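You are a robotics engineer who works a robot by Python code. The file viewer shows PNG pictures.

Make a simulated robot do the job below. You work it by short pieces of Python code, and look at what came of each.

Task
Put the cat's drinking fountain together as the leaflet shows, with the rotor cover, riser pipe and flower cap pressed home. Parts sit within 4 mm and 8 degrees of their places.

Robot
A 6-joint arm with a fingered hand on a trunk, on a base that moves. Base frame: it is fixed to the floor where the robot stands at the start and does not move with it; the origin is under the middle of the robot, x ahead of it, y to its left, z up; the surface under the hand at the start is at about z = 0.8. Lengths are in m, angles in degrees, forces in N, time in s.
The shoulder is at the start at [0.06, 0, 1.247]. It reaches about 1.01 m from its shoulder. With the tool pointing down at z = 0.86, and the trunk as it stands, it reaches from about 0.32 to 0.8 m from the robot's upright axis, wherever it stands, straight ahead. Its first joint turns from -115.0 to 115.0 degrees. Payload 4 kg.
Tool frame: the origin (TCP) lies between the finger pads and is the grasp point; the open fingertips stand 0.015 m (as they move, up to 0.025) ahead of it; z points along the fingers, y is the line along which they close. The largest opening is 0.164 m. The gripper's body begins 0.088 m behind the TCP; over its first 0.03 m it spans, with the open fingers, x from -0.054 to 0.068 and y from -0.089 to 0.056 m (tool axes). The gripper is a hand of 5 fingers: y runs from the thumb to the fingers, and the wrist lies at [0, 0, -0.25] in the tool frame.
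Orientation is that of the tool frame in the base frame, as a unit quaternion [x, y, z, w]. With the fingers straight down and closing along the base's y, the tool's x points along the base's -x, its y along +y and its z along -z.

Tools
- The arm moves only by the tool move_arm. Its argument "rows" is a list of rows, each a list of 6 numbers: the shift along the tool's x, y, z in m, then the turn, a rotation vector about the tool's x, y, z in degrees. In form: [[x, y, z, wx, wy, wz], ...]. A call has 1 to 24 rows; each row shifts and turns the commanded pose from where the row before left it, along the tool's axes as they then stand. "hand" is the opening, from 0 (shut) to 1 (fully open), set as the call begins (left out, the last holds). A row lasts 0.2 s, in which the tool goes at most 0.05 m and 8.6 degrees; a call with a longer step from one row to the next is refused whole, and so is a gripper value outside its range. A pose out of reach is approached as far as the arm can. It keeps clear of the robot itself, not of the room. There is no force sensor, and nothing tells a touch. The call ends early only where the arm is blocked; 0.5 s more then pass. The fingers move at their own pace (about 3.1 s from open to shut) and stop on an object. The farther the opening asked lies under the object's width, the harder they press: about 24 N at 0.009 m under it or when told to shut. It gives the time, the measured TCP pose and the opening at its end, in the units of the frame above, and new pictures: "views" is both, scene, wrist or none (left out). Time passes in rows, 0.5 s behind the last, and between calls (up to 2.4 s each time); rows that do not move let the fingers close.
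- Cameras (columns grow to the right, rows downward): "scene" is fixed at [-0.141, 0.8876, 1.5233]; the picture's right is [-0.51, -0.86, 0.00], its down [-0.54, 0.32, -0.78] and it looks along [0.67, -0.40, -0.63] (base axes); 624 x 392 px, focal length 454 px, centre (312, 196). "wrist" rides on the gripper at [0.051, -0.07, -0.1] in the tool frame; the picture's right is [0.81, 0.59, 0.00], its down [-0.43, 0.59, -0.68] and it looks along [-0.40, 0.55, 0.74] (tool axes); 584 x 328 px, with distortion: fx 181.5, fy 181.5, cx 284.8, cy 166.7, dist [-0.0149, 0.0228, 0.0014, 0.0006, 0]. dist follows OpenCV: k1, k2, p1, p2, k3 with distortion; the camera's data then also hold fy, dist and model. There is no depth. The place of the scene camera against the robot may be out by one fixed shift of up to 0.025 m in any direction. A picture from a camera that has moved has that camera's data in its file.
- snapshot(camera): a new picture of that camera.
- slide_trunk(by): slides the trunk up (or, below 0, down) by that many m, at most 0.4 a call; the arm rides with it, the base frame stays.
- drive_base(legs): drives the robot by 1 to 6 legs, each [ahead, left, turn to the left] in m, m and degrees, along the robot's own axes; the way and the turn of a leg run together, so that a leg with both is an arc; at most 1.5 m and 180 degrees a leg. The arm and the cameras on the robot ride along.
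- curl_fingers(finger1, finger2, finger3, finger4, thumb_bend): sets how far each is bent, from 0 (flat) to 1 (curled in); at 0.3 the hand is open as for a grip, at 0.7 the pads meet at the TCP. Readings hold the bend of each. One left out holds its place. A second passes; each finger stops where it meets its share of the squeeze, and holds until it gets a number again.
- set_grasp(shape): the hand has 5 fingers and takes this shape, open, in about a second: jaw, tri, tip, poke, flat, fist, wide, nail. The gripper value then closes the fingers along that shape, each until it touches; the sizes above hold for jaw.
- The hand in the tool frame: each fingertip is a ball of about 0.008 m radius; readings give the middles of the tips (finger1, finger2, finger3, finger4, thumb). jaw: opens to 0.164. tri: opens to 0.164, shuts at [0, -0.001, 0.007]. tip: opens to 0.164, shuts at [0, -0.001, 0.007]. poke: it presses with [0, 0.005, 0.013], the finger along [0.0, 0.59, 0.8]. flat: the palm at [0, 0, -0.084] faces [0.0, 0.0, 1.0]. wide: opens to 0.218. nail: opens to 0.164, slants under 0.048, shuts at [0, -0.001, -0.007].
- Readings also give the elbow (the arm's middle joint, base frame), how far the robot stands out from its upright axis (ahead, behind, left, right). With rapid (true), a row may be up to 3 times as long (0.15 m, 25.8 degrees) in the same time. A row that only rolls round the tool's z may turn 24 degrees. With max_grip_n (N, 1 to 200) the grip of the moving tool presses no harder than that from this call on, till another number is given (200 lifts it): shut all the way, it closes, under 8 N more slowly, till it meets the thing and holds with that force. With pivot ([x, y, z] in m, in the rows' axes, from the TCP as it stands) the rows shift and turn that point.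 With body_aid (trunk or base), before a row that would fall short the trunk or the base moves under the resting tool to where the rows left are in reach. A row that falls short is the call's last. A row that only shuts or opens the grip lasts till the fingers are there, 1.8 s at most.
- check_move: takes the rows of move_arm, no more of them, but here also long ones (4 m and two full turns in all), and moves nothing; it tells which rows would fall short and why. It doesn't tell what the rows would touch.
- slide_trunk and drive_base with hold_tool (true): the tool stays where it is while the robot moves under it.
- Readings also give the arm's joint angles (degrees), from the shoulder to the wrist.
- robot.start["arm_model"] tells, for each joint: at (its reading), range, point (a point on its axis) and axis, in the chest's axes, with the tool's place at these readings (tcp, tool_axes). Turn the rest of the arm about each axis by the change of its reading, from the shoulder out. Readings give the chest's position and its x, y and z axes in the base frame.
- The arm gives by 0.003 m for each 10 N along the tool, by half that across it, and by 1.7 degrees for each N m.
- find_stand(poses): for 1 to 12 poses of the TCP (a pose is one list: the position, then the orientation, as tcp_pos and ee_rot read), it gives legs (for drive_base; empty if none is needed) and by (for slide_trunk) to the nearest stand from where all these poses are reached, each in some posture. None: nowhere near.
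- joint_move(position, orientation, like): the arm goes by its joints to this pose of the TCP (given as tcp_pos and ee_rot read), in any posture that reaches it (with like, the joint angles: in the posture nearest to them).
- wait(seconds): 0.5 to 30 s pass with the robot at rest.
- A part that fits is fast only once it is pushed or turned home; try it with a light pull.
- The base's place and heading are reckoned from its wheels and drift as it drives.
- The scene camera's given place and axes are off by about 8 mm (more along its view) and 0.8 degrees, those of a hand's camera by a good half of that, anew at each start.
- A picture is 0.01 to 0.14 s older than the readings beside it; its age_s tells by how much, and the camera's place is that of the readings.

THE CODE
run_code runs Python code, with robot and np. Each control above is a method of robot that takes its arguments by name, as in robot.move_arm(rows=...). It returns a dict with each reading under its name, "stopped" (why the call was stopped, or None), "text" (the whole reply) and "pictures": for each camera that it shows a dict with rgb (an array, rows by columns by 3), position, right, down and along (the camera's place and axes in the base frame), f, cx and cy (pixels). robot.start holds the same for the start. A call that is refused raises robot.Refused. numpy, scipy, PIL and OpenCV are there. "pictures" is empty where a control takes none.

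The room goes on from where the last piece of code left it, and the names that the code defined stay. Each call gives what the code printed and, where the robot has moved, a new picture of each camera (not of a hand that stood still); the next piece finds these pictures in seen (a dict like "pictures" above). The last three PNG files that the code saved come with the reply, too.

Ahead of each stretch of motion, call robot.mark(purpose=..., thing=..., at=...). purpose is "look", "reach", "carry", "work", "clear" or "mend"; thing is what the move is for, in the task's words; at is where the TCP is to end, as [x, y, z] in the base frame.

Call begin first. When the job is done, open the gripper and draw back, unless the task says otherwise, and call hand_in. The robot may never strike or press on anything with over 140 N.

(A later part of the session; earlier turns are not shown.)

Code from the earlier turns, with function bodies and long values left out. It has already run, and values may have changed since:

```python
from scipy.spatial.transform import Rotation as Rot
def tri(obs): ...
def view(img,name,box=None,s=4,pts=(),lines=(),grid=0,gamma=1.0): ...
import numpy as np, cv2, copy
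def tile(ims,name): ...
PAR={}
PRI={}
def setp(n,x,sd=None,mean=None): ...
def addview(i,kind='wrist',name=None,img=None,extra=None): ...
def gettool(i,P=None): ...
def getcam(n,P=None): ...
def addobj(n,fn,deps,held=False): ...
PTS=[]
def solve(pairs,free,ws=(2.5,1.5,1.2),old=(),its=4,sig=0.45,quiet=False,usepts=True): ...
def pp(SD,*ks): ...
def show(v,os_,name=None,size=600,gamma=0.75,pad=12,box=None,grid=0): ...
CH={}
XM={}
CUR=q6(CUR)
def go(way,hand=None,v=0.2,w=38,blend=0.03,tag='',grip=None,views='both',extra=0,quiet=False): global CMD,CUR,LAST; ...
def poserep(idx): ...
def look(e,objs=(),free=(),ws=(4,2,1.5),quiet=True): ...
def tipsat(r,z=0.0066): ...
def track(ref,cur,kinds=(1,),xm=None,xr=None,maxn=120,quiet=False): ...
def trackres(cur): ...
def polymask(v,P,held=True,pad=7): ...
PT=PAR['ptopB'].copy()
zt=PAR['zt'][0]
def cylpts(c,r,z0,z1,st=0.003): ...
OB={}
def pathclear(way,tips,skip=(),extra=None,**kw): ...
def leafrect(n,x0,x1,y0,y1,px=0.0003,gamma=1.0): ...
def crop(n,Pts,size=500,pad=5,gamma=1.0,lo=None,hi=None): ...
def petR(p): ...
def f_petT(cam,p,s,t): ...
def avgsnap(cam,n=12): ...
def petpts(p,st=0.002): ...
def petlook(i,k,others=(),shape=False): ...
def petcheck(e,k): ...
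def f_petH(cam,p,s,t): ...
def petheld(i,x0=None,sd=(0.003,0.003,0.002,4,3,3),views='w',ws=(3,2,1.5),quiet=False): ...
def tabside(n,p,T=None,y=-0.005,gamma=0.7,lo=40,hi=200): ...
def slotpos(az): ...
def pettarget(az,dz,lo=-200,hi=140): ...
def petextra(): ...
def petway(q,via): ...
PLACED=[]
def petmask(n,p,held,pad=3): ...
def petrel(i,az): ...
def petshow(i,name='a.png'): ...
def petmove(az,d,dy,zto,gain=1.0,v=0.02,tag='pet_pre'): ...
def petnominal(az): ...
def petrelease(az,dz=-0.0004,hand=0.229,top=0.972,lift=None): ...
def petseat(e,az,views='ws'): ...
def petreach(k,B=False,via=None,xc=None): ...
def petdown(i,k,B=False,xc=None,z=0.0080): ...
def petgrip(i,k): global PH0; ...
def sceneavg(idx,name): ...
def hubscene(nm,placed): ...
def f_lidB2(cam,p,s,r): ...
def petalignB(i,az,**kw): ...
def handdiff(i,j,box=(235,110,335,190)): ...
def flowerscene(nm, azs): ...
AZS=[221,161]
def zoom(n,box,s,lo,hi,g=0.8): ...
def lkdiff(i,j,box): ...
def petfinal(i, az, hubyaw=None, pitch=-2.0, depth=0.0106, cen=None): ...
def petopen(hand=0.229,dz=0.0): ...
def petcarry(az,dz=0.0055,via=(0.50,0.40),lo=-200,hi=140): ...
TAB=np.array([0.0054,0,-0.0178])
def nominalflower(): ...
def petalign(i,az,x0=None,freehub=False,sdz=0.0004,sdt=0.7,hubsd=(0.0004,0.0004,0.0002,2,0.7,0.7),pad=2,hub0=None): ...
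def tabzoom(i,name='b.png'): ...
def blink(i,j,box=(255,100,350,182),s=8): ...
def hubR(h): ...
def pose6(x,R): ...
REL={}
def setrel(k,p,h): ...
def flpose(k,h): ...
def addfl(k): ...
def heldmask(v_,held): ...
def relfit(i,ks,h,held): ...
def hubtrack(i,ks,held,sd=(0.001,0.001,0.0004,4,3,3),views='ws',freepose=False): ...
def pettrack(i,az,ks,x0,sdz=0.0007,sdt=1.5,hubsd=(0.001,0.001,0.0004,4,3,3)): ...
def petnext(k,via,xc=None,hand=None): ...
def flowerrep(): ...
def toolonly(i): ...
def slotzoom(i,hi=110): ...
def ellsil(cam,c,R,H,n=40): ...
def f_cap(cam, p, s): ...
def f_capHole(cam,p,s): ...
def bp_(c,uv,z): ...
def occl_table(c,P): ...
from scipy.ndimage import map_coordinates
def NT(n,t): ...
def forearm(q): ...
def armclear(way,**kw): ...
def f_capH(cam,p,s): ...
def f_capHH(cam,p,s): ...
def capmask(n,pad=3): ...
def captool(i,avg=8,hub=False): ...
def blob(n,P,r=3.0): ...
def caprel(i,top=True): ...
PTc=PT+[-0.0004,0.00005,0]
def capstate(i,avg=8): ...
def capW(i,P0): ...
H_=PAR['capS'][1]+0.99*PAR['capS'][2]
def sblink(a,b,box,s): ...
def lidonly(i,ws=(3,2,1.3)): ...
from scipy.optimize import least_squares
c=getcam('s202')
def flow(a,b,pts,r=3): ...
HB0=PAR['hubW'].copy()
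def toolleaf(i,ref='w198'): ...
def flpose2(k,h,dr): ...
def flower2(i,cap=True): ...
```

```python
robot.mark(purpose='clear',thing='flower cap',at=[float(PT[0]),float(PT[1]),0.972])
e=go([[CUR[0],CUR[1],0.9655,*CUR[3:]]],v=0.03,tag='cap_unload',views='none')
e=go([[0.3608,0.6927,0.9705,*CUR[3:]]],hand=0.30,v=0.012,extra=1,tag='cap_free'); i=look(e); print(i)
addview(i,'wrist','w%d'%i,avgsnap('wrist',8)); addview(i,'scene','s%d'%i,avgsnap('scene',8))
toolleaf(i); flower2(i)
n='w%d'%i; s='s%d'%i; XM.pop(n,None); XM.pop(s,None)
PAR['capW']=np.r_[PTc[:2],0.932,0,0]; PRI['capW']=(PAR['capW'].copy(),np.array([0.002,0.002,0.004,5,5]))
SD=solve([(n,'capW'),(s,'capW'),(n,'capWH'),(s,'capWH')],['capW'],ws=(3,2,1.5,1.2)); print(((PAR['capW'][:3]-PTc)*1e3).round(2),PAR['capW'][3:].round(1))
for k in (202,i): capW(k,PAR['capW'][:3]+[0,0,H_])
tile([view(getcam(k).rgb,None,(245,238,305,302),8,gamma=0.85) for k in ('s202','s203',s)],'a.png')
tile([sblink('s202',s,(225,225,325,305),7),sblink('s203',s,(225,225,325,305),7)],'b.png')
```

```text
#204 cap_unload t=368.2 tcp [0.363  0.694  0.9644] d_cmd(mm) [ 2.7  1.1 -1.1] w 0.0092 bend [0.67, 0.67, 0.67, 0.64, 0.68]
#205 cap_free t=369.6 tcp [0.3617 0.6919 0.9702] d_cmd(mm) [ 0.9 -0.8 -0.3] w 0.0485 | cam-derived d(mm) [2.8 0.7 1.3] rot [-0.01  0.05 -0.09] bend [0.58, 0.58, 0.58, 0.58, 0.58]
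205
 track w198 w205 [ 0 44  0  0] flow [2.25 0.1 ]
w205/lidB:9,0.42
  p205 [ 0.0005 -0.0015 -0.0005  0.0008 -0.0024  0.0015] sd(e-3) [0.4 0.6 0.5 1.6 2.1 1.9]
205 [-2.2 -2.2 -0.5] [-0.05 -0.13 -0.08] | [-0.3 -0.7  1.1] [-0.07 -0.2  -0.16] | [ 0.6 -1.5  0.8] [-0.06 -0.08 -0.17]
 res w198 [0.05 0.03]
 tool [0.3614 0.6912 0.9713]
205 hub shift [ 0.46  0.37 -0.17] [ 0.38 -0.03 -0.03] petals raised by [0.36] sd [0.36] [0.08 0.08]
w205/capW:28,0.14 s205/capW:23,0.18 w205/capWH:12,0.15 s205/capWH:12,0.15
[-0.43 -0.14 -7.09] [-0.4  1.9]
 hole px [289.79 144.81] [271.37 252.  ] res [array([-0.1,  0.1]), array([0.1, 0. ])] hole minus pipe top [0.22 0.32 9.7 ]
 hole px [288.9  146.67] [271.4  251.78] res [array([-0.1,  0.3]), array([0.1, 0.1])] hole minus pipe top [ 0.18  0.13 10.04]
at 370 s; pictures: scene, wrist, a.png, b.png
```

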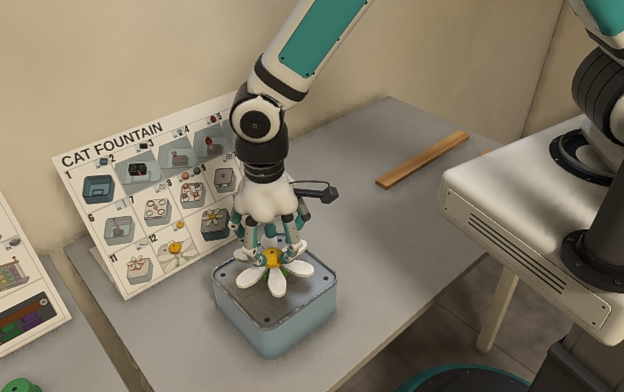

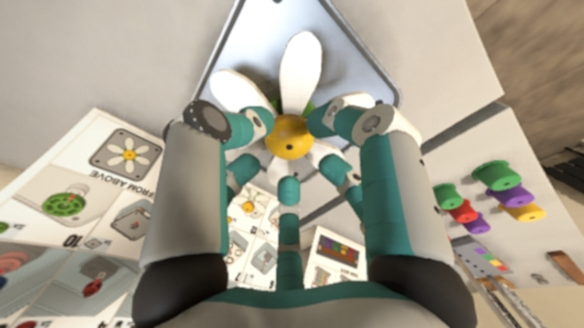

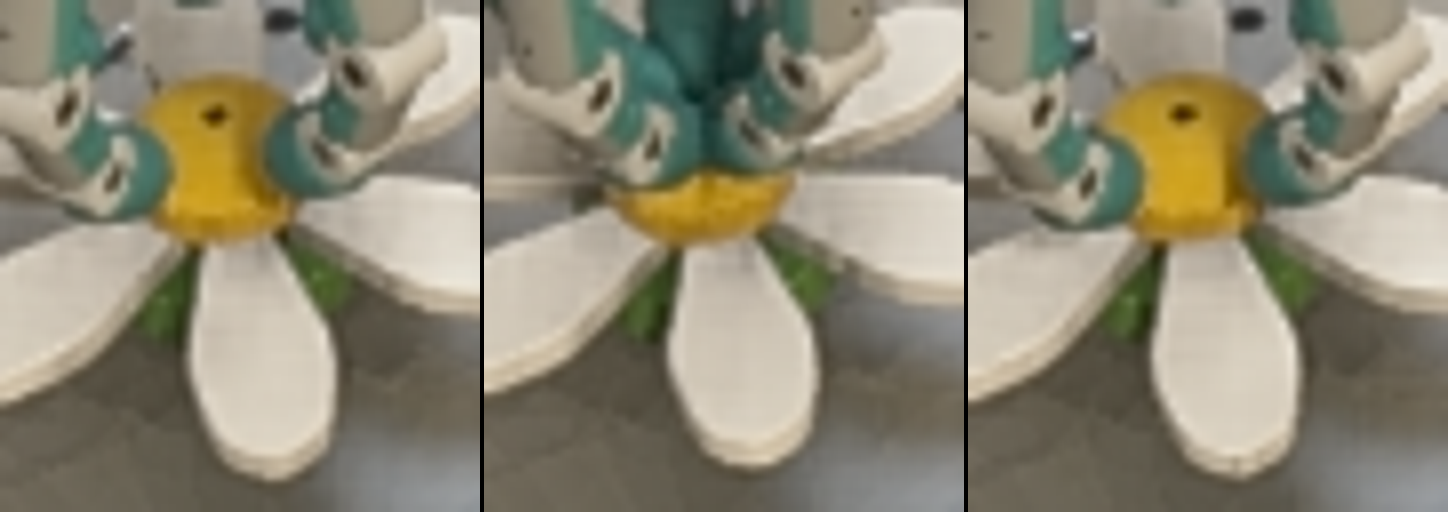

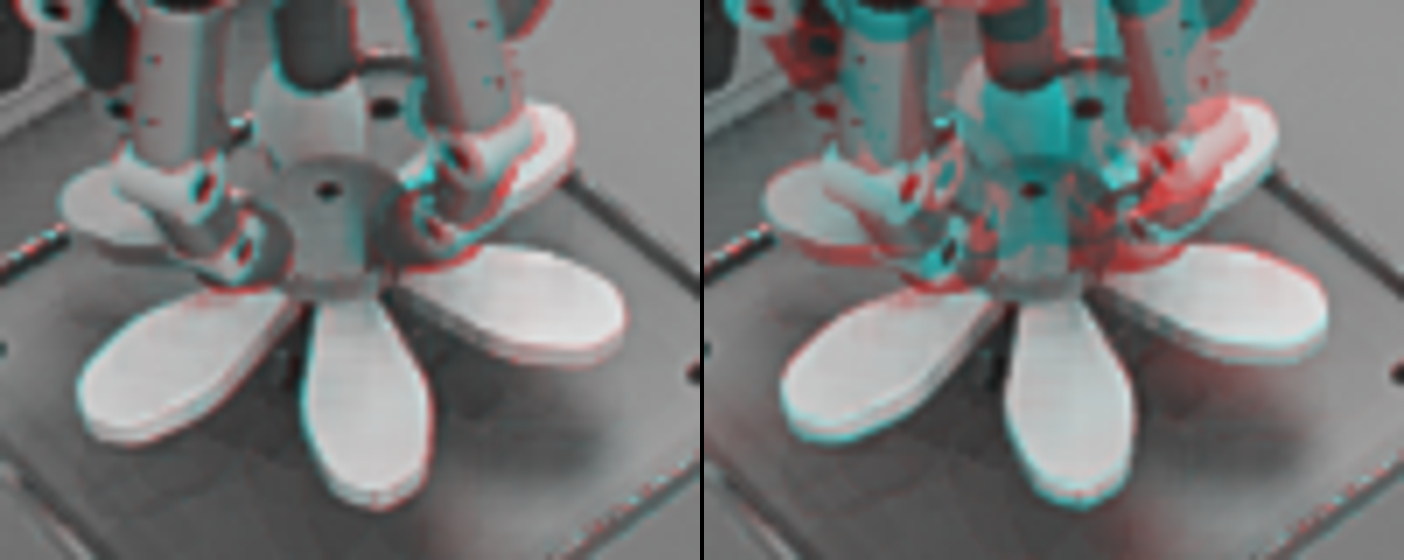

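```python
lum=lambda a:a@[0.299,0.587,0.114]
def edgeprof(n,Pfun,ds,ch=lum):
    c=getcam(n); g=ch(np.asarray(c.rgb,float)); U=c.proj(np.array([Pfun(d) for d in ds])); return map_coordinates(g,[U[:,1],U[:,0]],order=3)
Ph=capW(205,PAR['capW'][:3]+[0,0,H_]); print(Ph)
ds=np.arange(0.922,0.945,0.001)
for n,azs in (('w205',(215,221,227)),('w202',(215,221,227)),('s205',(155,161,167)),('s202',(155,161,167)),('s203',(155,161,167)),('w203',(215,221,227))):
    p=np.mean([edgeprof(n,lambda z:np.r_[Ph[:2]+0.021*np.array([np.cos(np.radians(a)),np.sin(np.radians(a))]),z],ds) for a in azs],0)
    print(n,p.round(0).astype(int).tolist())
print(((ds-0.9)*1e3).round(0).astype(int).tolist())
tile([view(getcam('w205').rgb,None,(255,102,325,172),11,gamma=0.8),view(np.repeat(lum(np.asarray(getcam('w205').rgb,float))[...,None],3,-1),None,(255,102,325,172),11,gamma=0.8)],'a.png')
obs=[]
for n in ['w82','w110','w107','w61','w64','w183','w194','w195']:
    try:
        u,u0=blob(n,np.r_[PAR['cap'][:2],zt+0.017],{'w194':5,'w195':6,'w82':3}.get(n,2.2)); print(n,u.round(2),u0.round(2)); obs.append((getcam(n),u))
    except Exception as ex: print(n,ex)
print(tri([obs[k] for k in (0,6,7)]))
```

```text
hole px [288.9  146.67] [271.4  251.78] res [array([-0.1,  0.3]), array([0.1, 0.1])] hole minus pipe top [ 0.18  0.13 10.04]
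[0.3625 0.6927 0.9498]
w205 [179, 172, 166, 161, 156, 152, 149, 145, 138, 128, 113, 97, 85, 81, 82, 84, 85, 85, 85, 84, 84, 84, 84]
w202 [215, 212, 208, 204, 200, 196, 193, 190, 183, 172, 155, 135, 117, 107, 104, 105, 106, 104, 99, 93, 88, 84, 82]
s205 [168, 167, 168, 168, 168, 166, 162, 159, 157, 153, 143, 130, 119, 113, 111, 112, 112, 115, 121, 130, 139, 145, 149]
s202 [167, 167, 167, 166, 163, 160, 157, 155, 151, 145, 136, 127, 121, 119, 119, 119, 119, 121, 126, 135, 143, 147, 147]
s203 [165, 163, 163, 165, 167, 168, 166, 163, 158, 149, 136, 123, 113, 109, 109, 111, 113, 115, 117, 121, 126, 130, 130]
w203 [204, 203, 201, 199, 196, 193, 191, 190, 189, 187, 181, 171, 159, 149, 145, 146, 148, 151, 154, 157, 162, 167, 170]
[22, 23, 24, 25, 26, 27, 28, 29, 30, 31, 32, 33, 34, 35, 36, 37, 38, 39, 40, 41, 42, 43, 44]
w82 [142.75 185.58] [140.59 186.02]
w110 [ 55.02 245.24] [ 57.95 242.9 ]
w107 [ 67.24 242.32] [ 65.62 240.53]
w61 [337.51 276.76] [340.12 256.4 ]
w64 [341.49 262.51] [341.99 263.12]
w183 [251.24 272.96] [250.75 274.04]
w194 [286.54 141.42] [286.64 141.32]
w195 [291.35 161.46] [291.38 161.43]
(array([0.8057, 0.4995, 0.8171]), [array([-1.5,  0. ]), array([ 0.6, -0.5]), array([ 0.6, -0.7])])
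at 370 s; pictures: a.png
```

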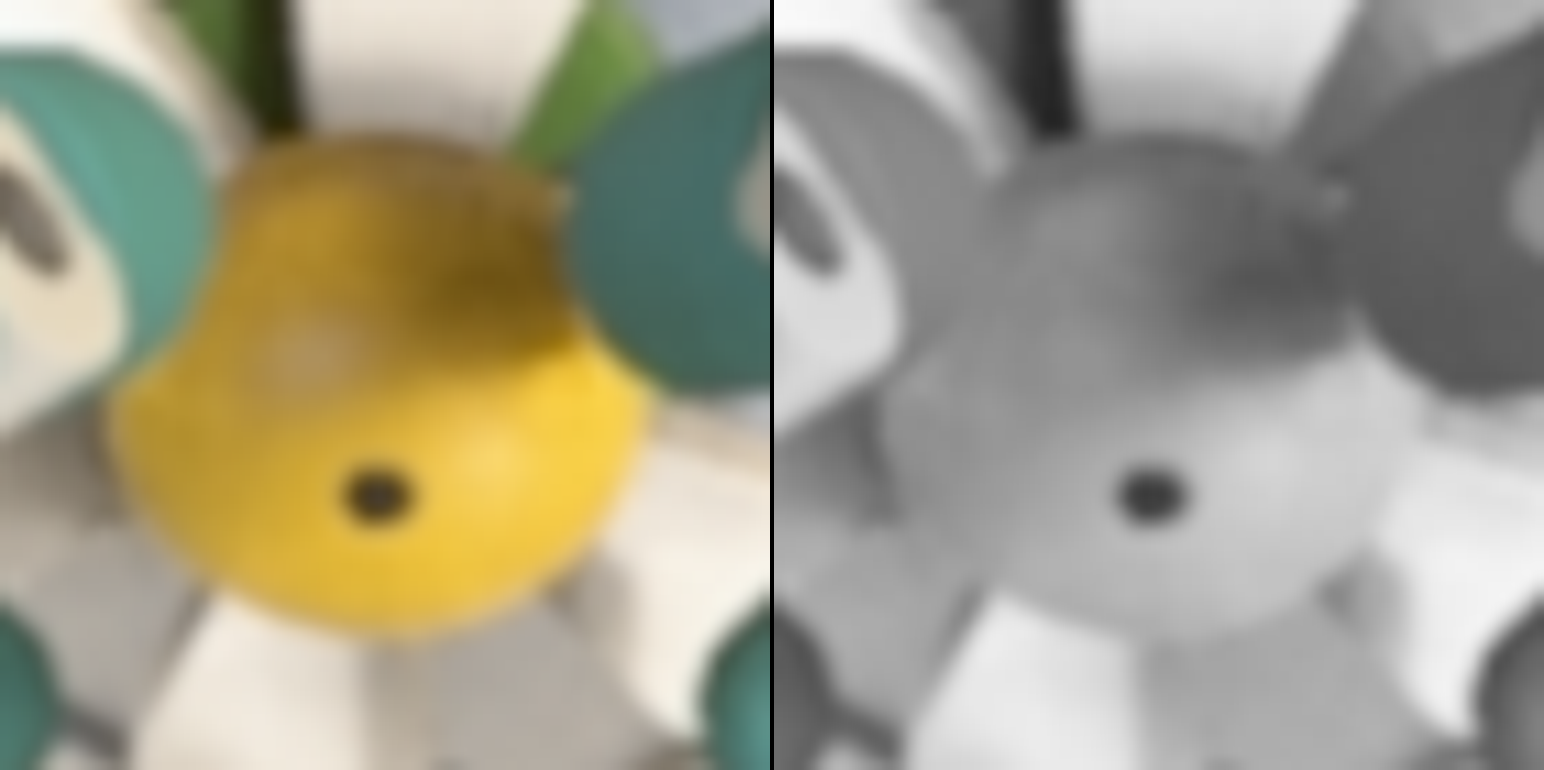

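```python
OB['cap']=cylpts(PTc,0.021,0.932,0.950)
way=[[CUR[0],CUR[1]-0.003,1.02,-4,0,0],[0.365,0.59,1.10,-4,0,0]]
print(pathclear(way,tipsat(0.033),blend=0.04),pathclear(way,tipsat(0.088),blend=0.04))
robot.mark(purpose='clear',thing='flower cap',at=[0.365,0.59,1.10])
e=go(way,hand=1.0,grip=200,v=0.09,blend=0.04,tag='final_back'); i=look(e); print(i)
addview(i,'wrist','w%d'%i,avgsnap('wrist',8)); addview(i,'scene','s%d'%i,avgsnap('scene',12))
s='s%d'%i
tile([crop(s,cylpts(PT,0.13,zt,0.95),800),leafrect(s,0.42,1.0,0.0,0.32,0.00033)],'a.png')
view(getcam(s).rgb,'b.png',None,2.4,gamma=0.85)
```

```text
(np.float64(26.2), 'cap', 2, [0.361, 0.692, 0.99, -4.0]) (np.float64(49.5), 'fl2', 3, [0.361, 0.692, 0.99, -4.0])
#206 final_back t=372.2 tcp [0.3656 0.5887 1.099 ] d_cmd(mm) [ 0.6 -1.3 -1. ] w 0.1637 | cam-derived d(mm) [ 2.1 -0.1  1.9] rot [ 0.1  -0.04 -0.14] bend [0.3, 0.3, 0.3, 0.3, 0.3]
206
at 372 s; pictures: scene, wrist, a.png, b.png
```

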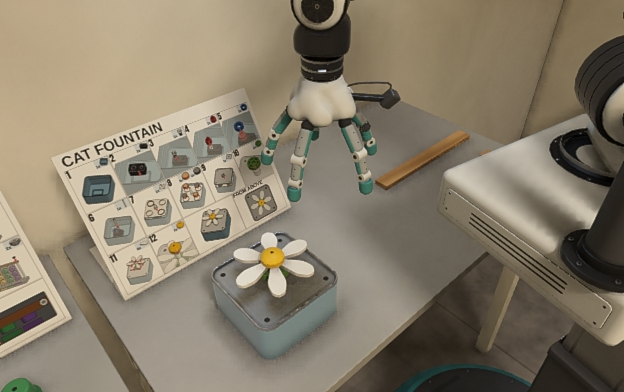

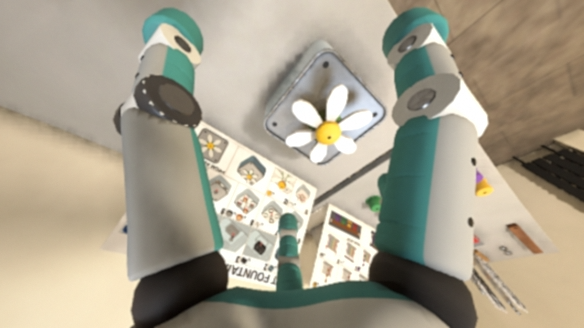

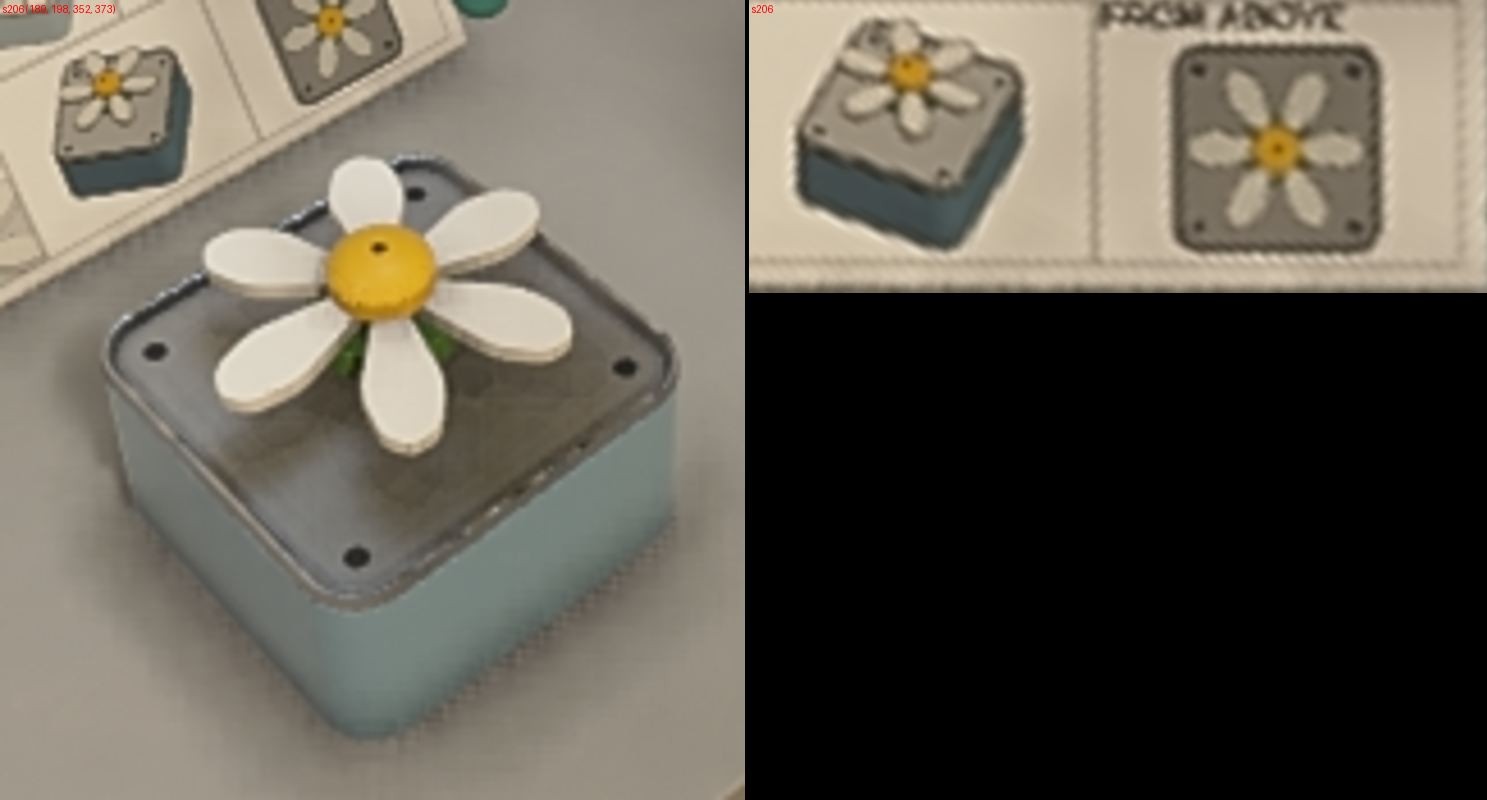

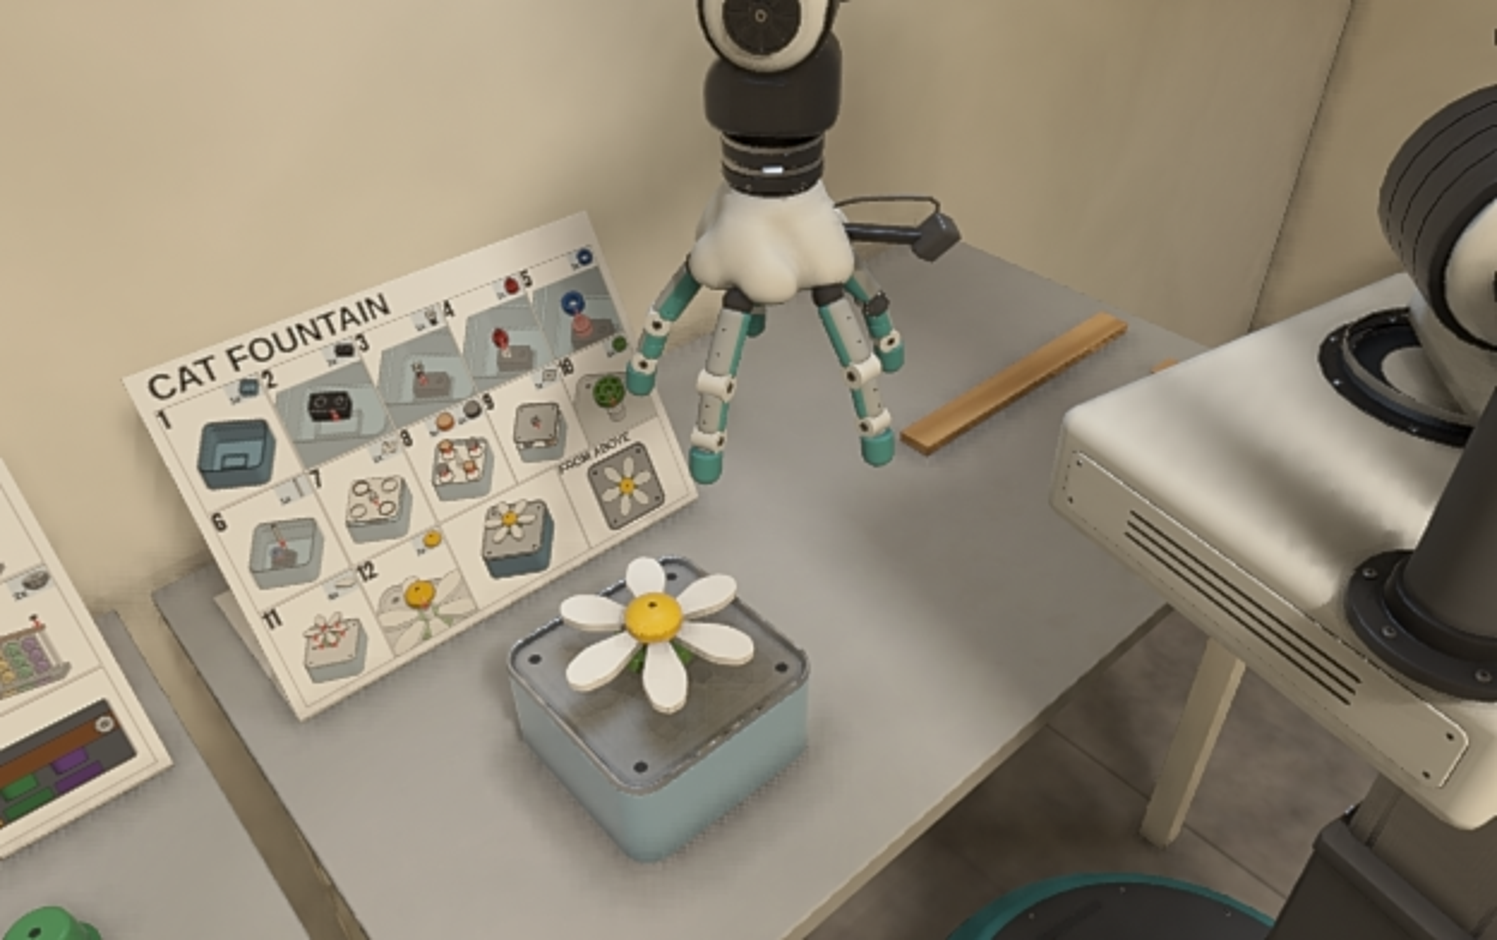

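```python
i=206; n='w206'; s='s206'
SD=lidonly(i,ws=(3,2,1.3)); flower2(i)
for k in REL: PLACED[k]=flpose2(k,PAR['hubW'],PAR['droop'])
print('hub yaw',PAR['hubW'][3].round(1),'basin yaw',PAR['basin'][2].round(1)); flowerrep()
XM.pop(n,None); XM.pop(s,None)
SD=solve([(n,'capW'),(s,'capW'),(n,'capWH'),(s,'capWH')],['capW'],ws=(2,1.5,1.2)); print('cap vs pipe top',((PAR['capW'][:3]-PTc)*1e3).round(2),PAR['capW'][3:].round(1))
print('leaflet shift px',flow('s0',s,[(98,188),(226,224),(118,230),(139,270)],6).round(2).tolist(),'rack',flow('s0',s,[(384,186)],3).round(2).tolist())
print('lid holes since the cap went on',flow('s194a',s,[(223,275),(326,278),(267,320)],3).round(2).tolist())
tile([show(n,['fd%d'%k for k in range(6)]+['capW','lidB'],size=750,gamma=1.0),show(s,['fd%d'%k for k in range(6)]+['capW','capWH'],size=750,gamma=1.0)],'a.png')
```

```text
w206/lidB:40,0.21
206 [-1.6 -1.2 -0.8] [0.01 0.   0.06] | [-0.1  0.   2. ] [-0.   -0.15 -0.06] | [ 0.5 -1.3  1. ] [ 0.11 -0.04 -0.08]
206 hub shift [0.34 0.46 0.22] [ 0.49  0.42 -0.05] petals raised by [0.17] sd [0.29] [0.09 0.08]
hub yaw 101.6 basin yaw 101.2
  petal 221 root [1.4 0.3 2. ] middle [ 1.3  0.2 -0.1] yaw -0.2 pitch up -4.0 roll 0.5
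  petal 161 root [1.  0.5 2.4] middle [0.9 0.8 0.2] yaw 0.6 pitch up -4.1 roll -1.2
  petal 341 root [ 1.9 -0.5  1.1] middle [ 1.8 -0.1 -0.5] yaw 0.6 pitch up -3.0 roll 0.4
  petal 41 root [ 1.3 -0.6  2.3] middle [ 1.3 -0.   0.5] yaw 1.0 pitch up -3.5 roll -1.3
  petal 281 root [2.  0.7 2. ] middle [ 1.9  0.7 -0.5] yaw 0.1 pitch up -4.7 roll 0.8
  petal 101 root [ 1.  -0.4  2.3] middle [ 1.  -0.4  0.4] yaw 0.1 pitch up -3.6 roll 0.5
w206/capW:37,0.19 s206/capW:40,0.21 w206/capWH:12,0.10 s206/capWH:12,0.13
cap vs pipe top [-0.25  0.01 -7.24] [-0.6  2.9]
leaflet shift px [[0.01, 0.01], [0.05, 0.08], [0.01, 0.01], [0.01, 0.01]] rack [[-0.07, 0.09]]
lid holes since the cap went on [[-0.18, -0.18], [-0.28, -0.18], [-0.14, -0.22]]
at 372 s; pictures: a.png
```

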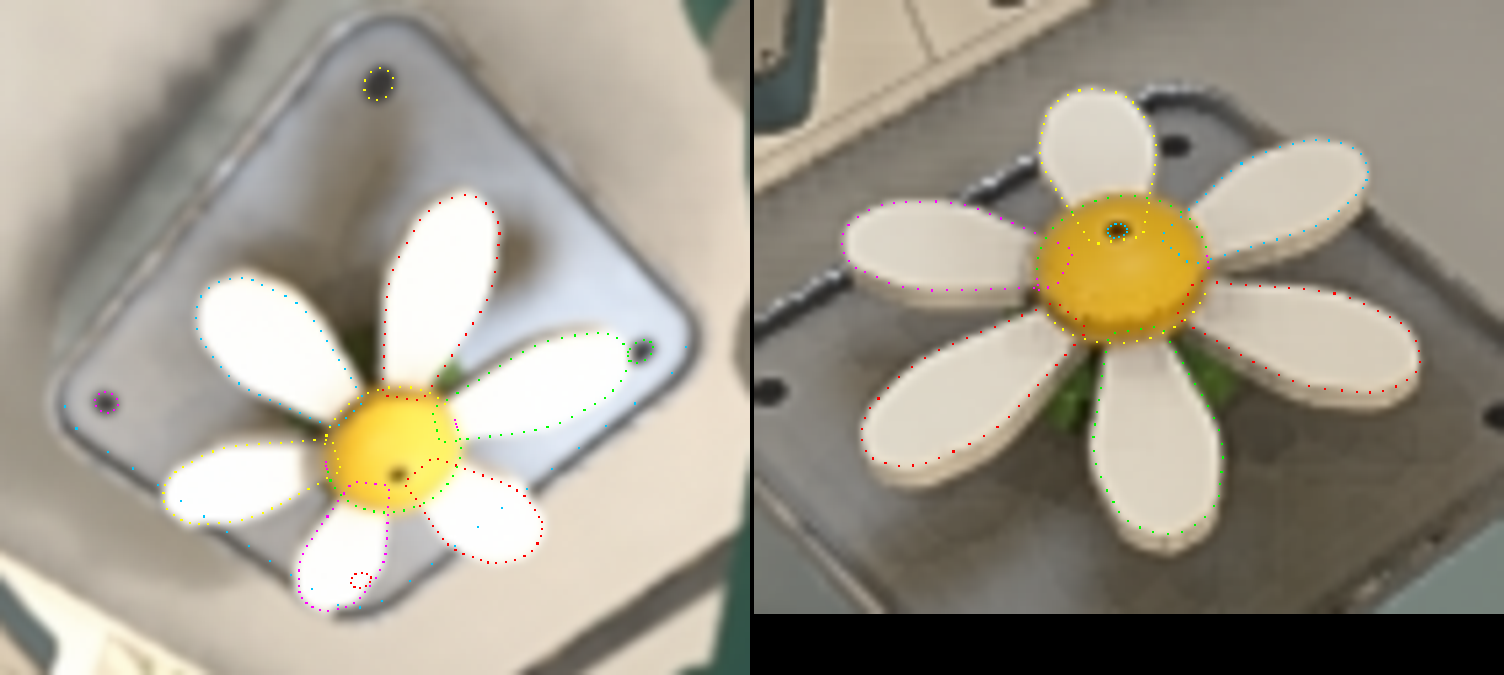

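```python
print(PAR['petS'],PAR['petT'],PAR['petZ'],PAR['slotS'],TAB,PAR['hubS'],PAR['bossS'])
ims=[view(getcam('w73').rgb,None,(0,70,130,135),6,gamma=1.0),view(getcam('w183').rgb,None,(262,92,345,160),6,gamma=1.0)]
tile(ims,'a.png')
ims=[view(getcam('w90').rgb,None,(235,160,335,220),7,gamma=1.0),view(getcam('w61').rgb,None,(500,20,584,140),5,gamma=1.0)]
tile(ims,'b.png')
tile([view(getcam('s206').rgb,None,(232,228,318,300),9,gamma=1.0),view(getcam('s194a').rgb,None,(232,228,318,300),9,gamma=1.0)],'c.png')
```

```text
[0.0602 0.0063 0.0129 0.0147 0.0147 0.0128 0.011  0.0064] [0.0076 0.0031 0.0077 0.005  0.0102] [0.8213] [0.0199 0.0028 0.0056] [ 0.0054  0.     -0.0178] [0.0295 0.013  0.0072] [0.0153 0.0253 0.0078]
at 372 s; pictures: a.png, b.png, c.png
```

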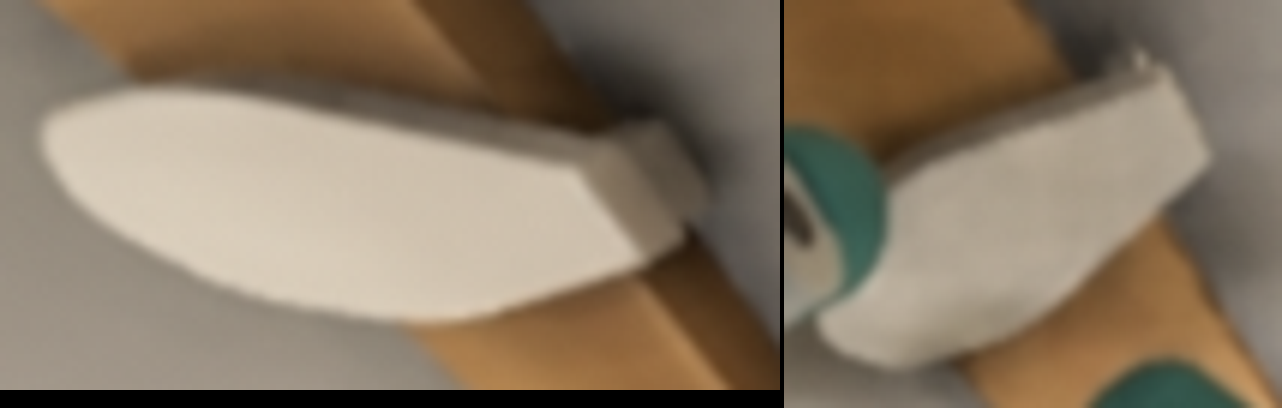

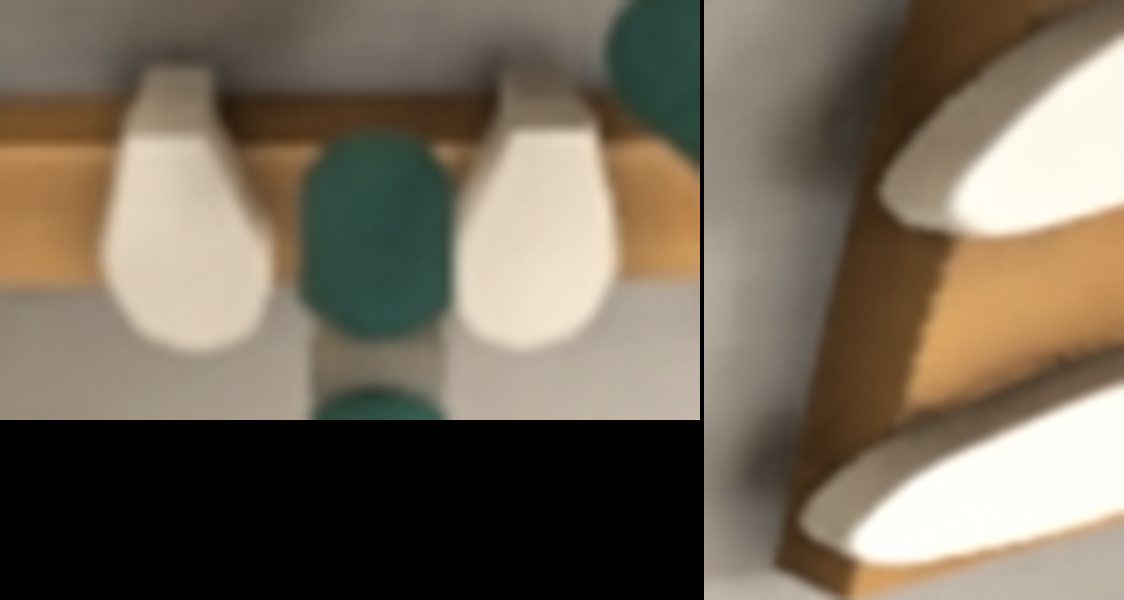

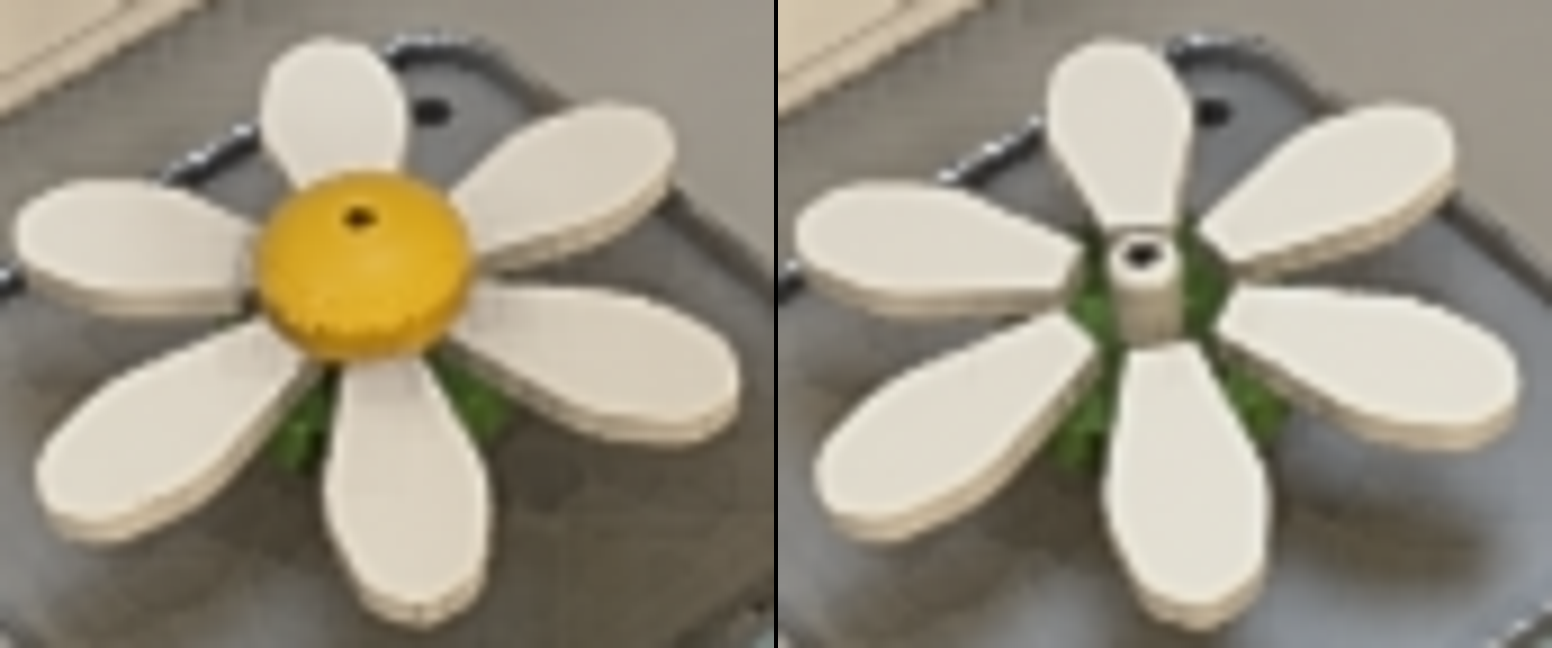

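Request:
hand_in()

```text
Handed in.
```

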